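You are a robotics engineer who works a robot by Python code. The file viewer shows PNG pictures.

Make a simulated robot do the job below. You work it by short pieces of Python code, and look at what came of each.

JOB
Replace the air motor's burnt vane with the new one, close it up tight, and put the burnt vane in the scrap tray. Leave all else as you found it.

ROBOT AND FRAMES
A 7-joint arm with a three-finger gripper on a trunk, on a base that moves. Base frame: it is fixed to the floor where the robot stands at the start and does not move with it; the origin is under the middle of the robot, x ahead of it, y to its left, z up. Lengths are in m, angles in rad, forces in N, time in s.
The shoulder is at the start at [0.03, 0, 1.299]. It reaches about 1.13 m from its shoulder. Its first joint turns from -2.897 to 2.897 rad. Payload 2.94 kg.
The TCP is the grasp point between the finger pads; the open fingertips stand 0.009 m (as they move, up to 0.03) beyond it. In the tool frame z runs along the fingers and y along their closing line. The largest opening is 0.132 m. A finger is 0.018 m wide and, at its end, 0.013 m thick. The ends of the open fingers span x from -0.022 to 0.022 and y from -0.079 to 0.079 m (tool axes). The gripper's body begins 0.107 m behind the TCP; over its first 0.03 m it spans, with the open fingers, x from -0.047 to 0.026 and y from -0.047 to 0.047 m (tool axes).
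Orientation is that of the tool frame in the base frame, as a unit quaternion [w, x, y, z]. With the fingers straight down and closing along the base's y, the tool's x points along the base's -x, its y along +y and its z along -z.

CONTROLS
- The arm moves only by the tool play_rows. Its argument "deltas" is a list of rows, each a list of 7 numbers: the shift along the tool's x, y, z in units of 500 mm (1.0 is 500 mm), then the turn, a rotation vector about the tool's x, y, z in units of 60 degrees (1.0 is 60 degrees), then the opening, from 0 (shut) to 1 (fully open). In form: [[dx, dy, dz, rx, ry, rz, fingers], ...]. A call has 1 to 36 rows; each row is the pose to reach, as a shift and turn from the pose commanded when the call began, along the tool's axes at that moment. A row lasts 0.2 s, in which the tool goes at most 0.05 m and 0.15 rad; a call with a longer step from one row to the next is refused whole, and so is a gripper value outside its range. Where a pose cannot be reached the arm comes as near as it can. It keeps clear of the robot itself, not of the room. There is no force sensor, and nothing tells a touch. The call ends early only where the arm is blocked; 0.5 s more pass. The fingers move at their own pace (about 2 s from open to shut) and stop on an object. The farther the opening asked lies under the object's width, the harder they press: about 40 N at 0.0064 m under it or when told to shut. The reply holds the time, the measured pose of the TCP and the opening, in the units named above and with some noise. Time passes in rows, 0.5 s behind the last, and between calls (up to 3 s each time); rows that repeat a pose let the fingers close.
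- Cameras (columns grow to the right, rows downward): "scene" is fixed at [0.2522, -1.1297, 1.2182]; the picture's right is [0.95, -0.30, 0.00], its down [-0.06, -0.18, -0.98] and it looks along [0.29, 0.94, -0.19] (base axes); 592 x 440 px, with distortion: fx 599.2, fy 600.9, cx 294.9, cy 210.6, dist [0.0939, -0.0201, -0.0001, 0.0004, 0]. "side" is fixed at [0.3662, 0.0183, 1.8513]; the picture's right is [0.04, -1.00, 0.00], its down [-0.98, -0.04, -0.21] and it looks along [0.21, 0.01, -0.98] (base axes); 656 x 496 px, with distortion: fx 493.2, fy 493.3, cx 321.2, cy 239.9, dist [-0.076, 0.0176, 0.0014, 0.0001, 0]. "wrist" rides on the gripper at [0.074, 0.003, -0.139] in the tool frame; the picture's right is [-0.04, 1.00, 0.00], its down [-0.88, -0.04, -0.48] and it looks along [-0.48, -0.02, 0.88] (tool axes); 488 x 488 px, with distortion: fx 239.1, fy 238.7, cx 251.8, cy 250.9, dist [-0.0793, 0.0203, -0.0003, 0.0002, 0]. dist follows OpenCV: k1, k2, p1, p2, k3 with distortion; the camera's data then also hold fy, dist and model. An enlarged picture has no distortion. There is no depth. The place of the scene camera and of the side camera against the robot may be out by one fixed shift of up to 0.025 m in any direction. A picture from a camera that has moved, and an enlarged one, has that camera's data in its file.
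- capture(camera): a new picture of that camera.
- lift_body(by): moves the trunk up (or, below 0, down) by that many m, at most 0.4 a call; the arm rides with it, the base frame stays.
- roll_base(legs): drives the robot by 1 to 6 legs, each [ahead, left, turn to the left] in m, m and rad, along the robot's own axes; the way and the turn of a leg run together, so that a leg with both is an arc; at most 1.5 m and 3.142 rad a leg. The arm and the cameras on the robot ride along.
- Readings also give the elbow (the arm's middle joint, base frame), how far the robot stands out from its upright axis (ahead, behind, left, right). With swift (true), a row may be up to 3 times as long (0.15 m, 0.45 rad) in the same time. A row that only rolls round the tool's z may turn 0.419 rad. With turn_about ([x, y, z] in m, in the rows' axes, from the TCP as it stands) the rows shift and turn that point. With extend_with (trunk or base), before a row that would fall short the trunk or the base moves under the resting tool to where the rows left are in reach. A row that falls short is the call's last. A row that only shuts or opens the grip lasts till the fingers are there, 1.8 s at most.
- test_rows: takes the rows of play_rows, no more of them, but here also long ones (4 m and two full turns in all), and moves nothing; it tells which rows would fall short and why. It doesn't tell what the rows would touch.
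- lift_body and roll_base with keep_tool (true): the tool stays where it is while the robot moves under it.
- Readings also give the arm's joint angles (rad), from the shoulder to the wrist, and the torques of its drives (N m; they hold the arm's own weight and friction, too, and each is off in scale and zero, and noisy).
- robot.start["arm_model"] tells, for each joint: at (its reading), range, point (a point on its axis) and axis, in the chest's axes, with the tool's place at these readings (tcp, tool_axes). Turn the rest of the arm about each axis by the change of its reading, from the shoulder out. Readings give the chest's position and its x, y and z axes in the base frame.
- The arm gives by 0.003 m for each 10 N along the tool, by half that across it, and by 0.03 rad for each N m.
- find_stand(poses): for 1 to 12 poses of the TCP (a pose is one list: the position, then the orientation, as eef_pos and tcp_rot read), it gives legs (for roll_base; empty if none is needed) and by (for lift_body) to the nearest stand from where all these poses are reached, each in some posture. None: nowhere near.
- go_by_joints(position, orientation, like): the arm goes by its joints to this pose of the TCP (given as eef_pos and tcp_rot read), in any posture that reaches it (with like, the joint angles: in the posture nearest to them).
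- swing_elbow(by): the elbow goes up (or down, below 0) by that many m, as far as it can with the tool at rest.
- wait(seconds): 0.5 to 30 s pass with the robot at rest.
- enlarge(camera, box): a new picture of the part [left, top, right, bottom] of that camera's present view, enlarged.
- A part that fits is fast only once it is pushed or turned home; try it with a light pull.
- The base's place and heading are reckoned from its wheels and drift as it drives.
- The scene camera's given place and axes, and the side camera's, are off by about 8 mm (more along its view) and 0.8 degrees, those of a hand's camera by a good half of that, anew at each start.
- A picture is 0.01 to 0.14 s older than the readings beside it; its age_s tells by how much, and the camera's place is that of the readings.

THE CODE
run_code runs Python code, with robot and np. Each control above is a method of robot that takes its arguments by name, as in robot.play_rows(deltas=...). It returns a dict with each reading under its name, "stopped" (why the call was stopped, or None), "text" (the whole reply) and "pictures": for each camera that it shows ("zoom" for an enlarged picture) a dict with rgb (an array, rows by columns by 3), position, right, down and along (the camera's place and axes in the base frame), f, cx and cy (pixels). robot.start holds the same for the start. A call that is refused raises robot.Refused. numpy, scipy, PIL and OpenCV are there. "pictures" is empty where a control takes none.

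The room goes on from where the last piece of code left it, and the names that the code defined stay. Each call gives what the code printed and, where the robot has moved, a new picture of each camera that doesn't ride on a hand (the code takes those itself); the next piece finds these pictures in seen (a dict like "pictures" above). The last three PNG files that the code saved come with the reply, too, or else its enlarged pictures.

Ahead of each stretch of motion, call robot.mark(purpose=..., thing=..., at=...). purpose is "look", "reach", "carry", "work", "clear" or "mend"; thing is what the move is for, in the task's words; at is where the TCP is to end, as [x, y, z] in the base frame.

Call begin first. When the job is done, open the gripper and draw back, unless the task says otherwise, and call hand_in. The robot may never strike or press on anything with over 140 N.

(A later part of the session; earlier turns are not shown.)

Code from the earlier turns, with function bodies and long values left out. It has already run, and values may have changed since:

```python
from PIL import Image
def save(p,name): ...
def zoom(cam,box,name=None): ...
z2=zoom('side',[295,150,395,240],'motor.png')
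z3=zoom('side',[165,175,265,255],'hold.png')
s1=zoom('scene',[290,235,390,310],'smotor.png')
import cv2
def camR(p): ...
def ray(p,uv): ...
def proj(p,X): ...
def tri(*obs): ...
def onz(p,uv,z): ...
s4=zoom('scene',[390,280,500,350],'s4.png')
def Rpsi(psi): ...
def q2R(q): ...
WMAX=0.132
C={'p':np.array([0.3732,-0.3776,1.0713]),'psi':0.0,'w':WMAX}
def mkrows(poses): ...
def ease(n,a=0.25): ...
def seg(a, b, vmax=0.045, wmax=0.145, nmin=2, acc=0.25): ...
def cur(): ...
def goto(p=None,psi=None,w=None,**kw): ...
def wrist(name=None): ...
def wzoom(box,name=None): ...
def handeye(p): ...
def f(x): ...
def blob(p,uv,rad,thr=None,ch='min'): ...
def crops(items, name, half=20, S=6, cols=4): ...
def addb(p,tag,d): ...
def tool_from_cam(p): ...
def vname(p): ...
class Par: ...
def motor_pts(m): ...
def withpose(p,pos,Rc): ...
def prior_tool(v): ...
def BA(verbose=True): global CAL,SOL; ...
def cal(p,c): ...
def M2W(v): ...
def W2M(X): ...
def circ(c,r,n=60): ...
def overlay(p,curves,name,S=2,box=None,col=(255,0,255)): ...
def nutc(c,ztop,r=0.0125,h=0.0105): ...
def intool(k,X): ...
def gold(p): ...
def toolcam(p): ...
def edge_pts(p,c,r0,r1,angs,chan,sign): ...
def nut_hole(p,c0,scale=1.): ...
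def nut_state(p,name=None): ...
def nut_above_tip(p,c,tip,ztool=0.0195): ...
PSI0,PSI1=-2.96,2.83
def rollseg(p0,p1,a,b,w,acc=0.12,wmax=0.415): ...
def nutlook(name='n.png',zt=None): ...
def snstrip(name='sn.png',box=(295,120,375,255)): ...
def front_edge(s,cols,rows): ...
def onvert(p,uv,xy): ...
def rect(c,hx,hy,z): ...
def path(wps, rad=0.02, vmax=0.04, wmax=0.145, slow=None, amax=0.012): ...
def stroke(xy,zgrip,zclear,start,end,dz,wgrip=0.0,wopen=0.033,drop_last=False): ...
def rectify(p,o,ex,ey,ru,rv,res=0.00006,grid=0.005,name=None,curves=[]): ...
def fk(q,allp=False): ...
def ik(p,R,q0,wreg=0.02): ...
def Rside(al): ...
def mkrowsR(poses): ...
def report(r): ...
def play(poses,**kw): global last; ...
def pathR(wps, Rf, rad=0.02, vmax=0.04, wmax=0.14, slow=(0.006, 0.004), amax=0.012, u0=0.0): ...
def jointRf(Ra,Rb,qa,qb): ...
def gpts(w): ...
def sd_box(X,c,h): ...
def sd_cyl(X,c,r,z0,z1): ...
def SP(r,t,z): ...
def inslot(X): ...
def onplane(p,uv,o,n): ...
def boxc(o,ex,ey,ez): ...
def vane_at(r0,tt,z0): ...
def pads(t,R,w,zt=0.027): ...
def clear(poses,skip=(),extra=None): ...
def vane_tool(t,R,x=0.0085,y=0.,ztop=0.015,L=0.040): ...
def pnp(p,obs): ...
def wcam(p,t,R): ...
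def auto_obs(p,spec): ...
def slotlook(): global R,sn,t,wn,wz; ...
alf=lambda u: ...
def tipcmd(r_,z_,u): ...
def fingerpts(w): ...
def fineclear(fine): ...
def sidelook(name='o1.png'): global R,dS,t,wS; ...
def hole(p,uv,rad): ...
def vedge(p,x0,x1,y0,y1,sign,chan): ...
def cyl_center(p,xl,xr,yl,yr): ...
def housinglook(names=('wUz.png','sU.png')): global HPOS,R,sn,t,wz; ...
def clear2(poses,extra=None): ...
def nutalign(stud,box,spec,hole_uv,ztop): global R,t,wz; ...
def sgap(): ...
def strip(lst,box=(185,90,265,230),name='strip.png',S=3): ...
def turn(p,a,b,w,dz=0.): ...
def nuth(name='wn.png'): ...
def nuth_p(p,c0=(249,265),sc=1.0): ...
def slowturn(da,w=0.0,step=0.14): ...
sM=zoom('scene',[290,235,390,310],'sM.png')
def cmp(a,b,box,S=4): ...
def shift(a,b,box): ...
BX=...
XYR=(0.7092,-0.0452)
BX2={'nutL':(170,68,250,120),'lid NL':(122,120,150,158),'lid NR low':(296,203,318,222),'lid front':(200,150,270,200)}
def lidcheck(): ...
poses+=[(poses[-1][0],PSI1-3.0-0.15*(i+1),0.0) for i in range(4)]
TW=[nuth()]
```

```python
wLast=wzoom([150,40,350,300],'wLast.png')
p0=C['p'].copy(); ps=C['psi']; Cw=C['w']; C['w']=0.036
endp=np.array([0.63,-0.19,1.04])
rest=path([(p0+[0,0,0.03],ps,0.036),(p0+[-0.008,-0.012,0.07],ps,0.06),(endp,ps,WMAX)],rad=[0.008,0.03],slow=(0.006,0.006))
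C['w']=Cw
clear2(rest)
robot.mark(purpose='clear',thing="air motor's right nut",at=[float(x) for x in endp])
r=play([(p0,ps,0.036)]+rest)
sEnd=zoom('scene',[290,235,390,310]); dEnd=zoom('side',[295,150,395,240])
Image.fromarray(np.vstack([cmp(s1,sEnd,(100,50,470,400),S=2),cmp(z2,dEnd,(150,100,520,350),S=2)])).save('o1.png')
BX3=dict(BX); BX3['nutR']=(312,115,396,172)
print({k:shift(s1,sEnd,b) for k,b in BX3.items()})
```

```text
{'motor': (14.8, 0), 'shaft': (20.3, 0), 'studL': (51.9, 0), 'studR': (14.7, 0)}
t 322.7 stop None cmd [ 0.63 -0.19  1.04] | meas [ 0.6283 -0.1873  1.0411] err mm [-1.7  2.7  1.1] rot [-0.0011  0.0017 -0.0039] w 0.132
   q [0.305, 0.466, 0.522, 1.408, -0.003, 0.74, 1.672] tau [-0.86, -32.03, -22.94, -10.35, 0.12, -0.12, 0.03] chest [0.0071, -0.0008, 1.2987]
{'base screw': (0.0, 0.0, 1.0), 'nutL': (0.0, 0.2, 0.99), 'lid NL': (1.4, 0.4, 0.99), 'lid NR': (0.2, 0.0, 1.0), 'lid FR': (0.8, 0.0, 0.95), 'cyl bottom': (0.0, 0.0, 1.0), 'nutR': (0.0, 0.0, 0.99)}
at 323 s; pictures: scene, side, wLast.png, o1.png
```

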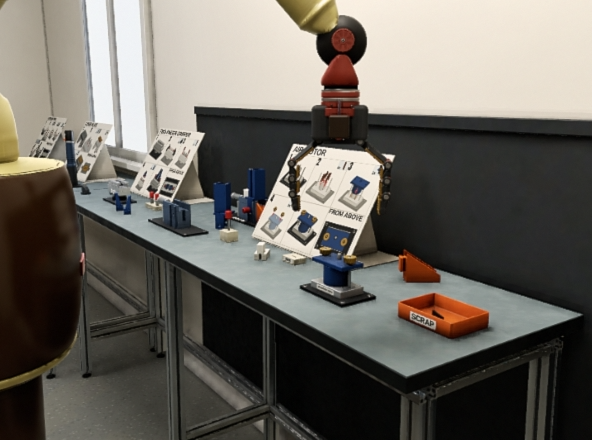

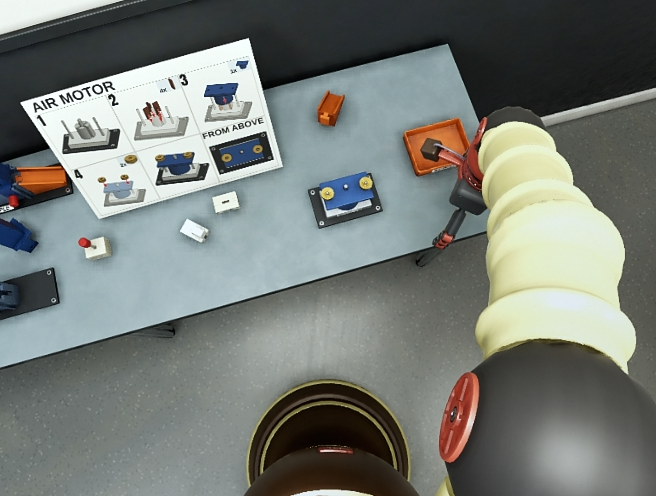

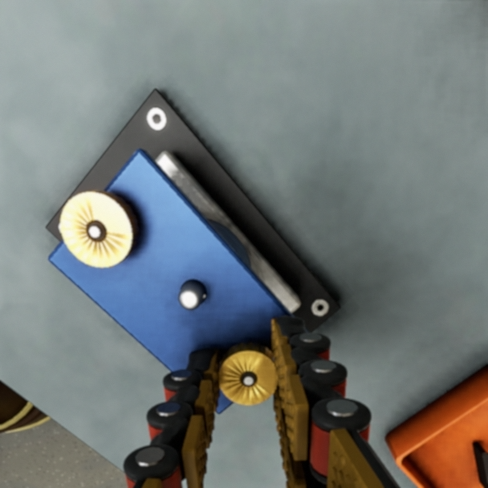

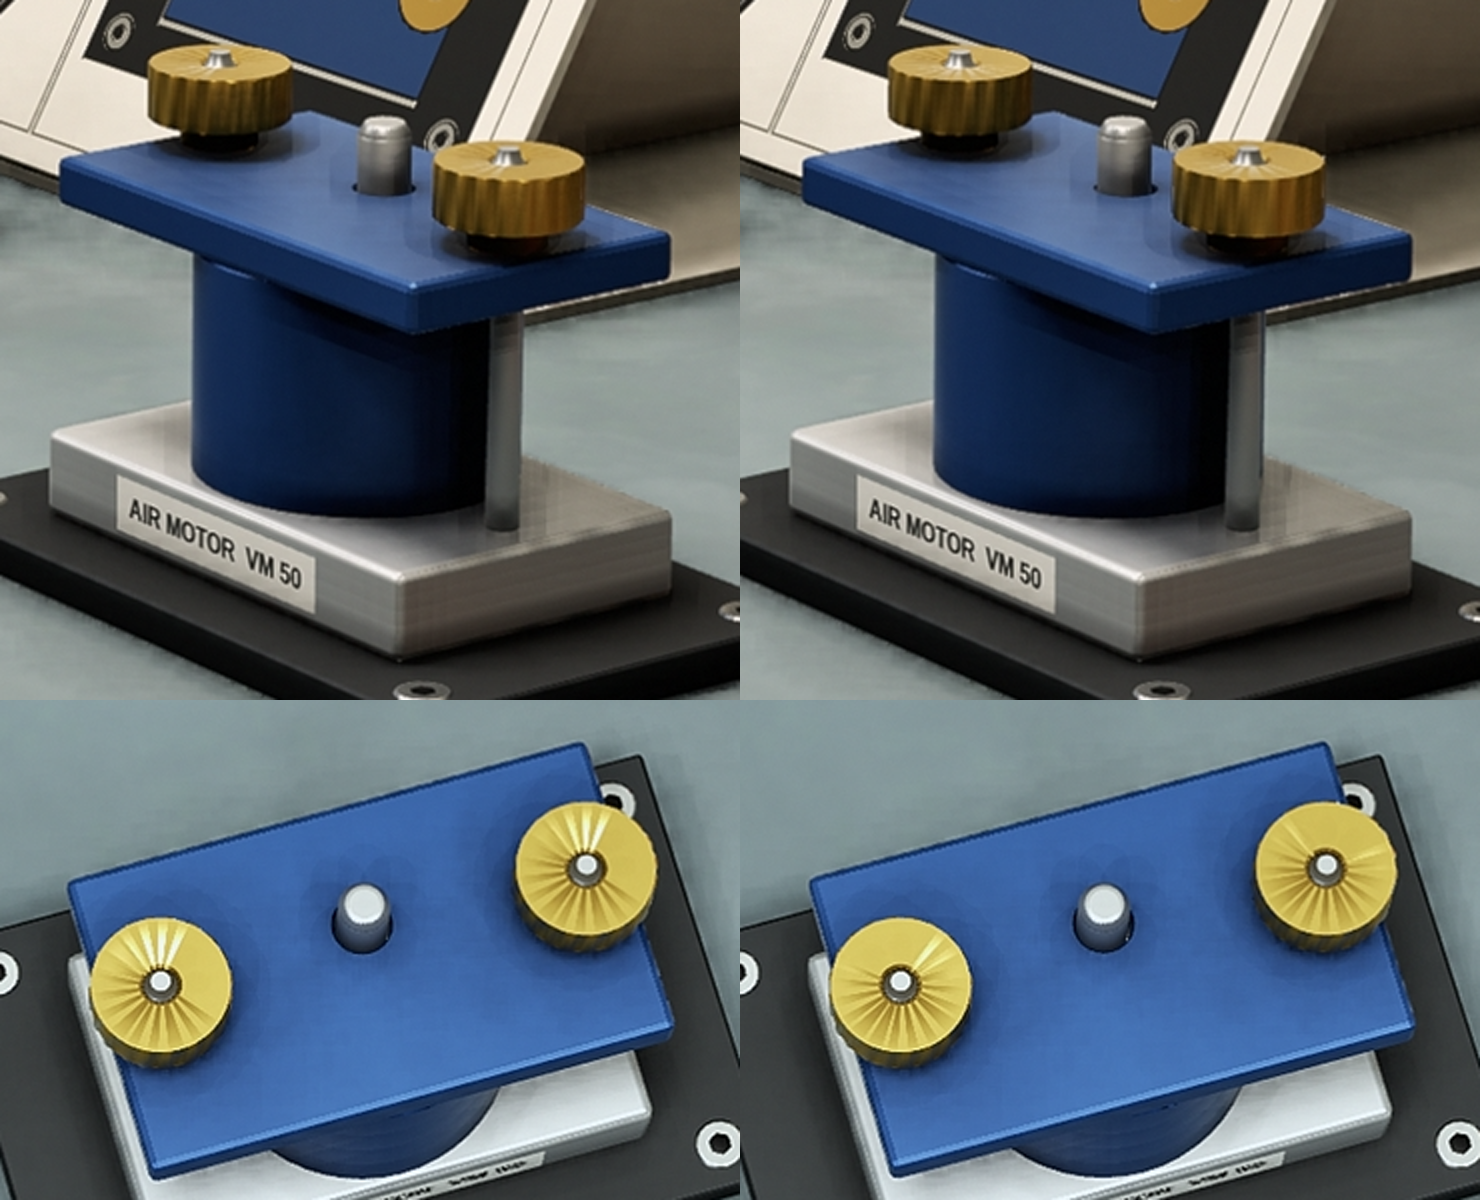

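```python
z3e=zoom('side',[165,175,265,255]); s4e=zoom('scene',[390,280,500,350])
sc=robot.capture(camera='scene')['pictures']['scene']
Image.fromarray(np.hstack([np.asarray(z3['rgb']),np.asarray(z3e['rgb'])]).astype(np.uint8)).save('a.png')
Image.fromarray(np.hstack([np.asarray(s4['rgb']),np.asarray(s4e['rgb'])]).astype(np.uint8)).save('b.png')
wE2=wrist('c.png')
```

```text
at 323 s; pictures: a.png, b.png, c.png
```

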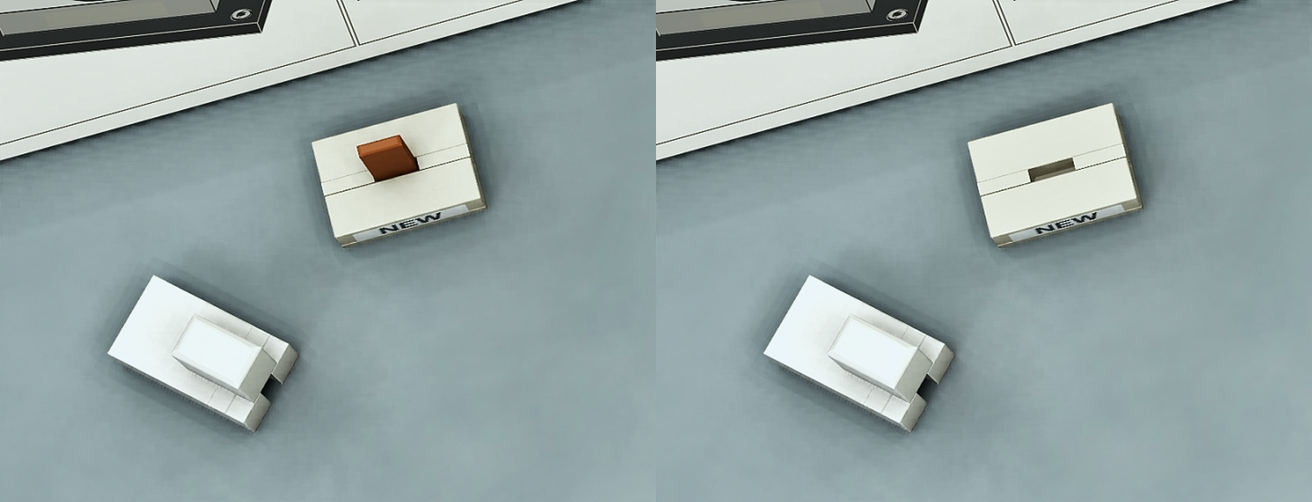

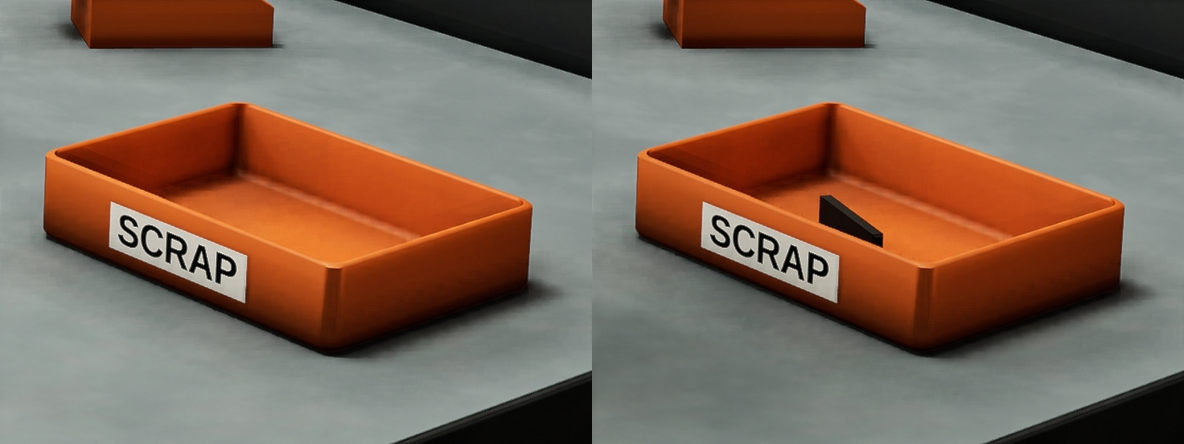

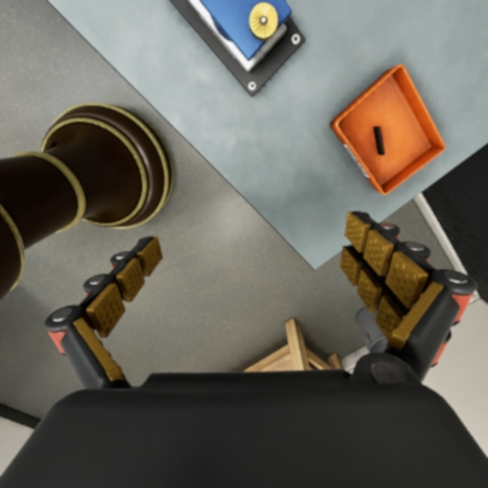

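Request:
hand_in()

```text
Handed in.
```

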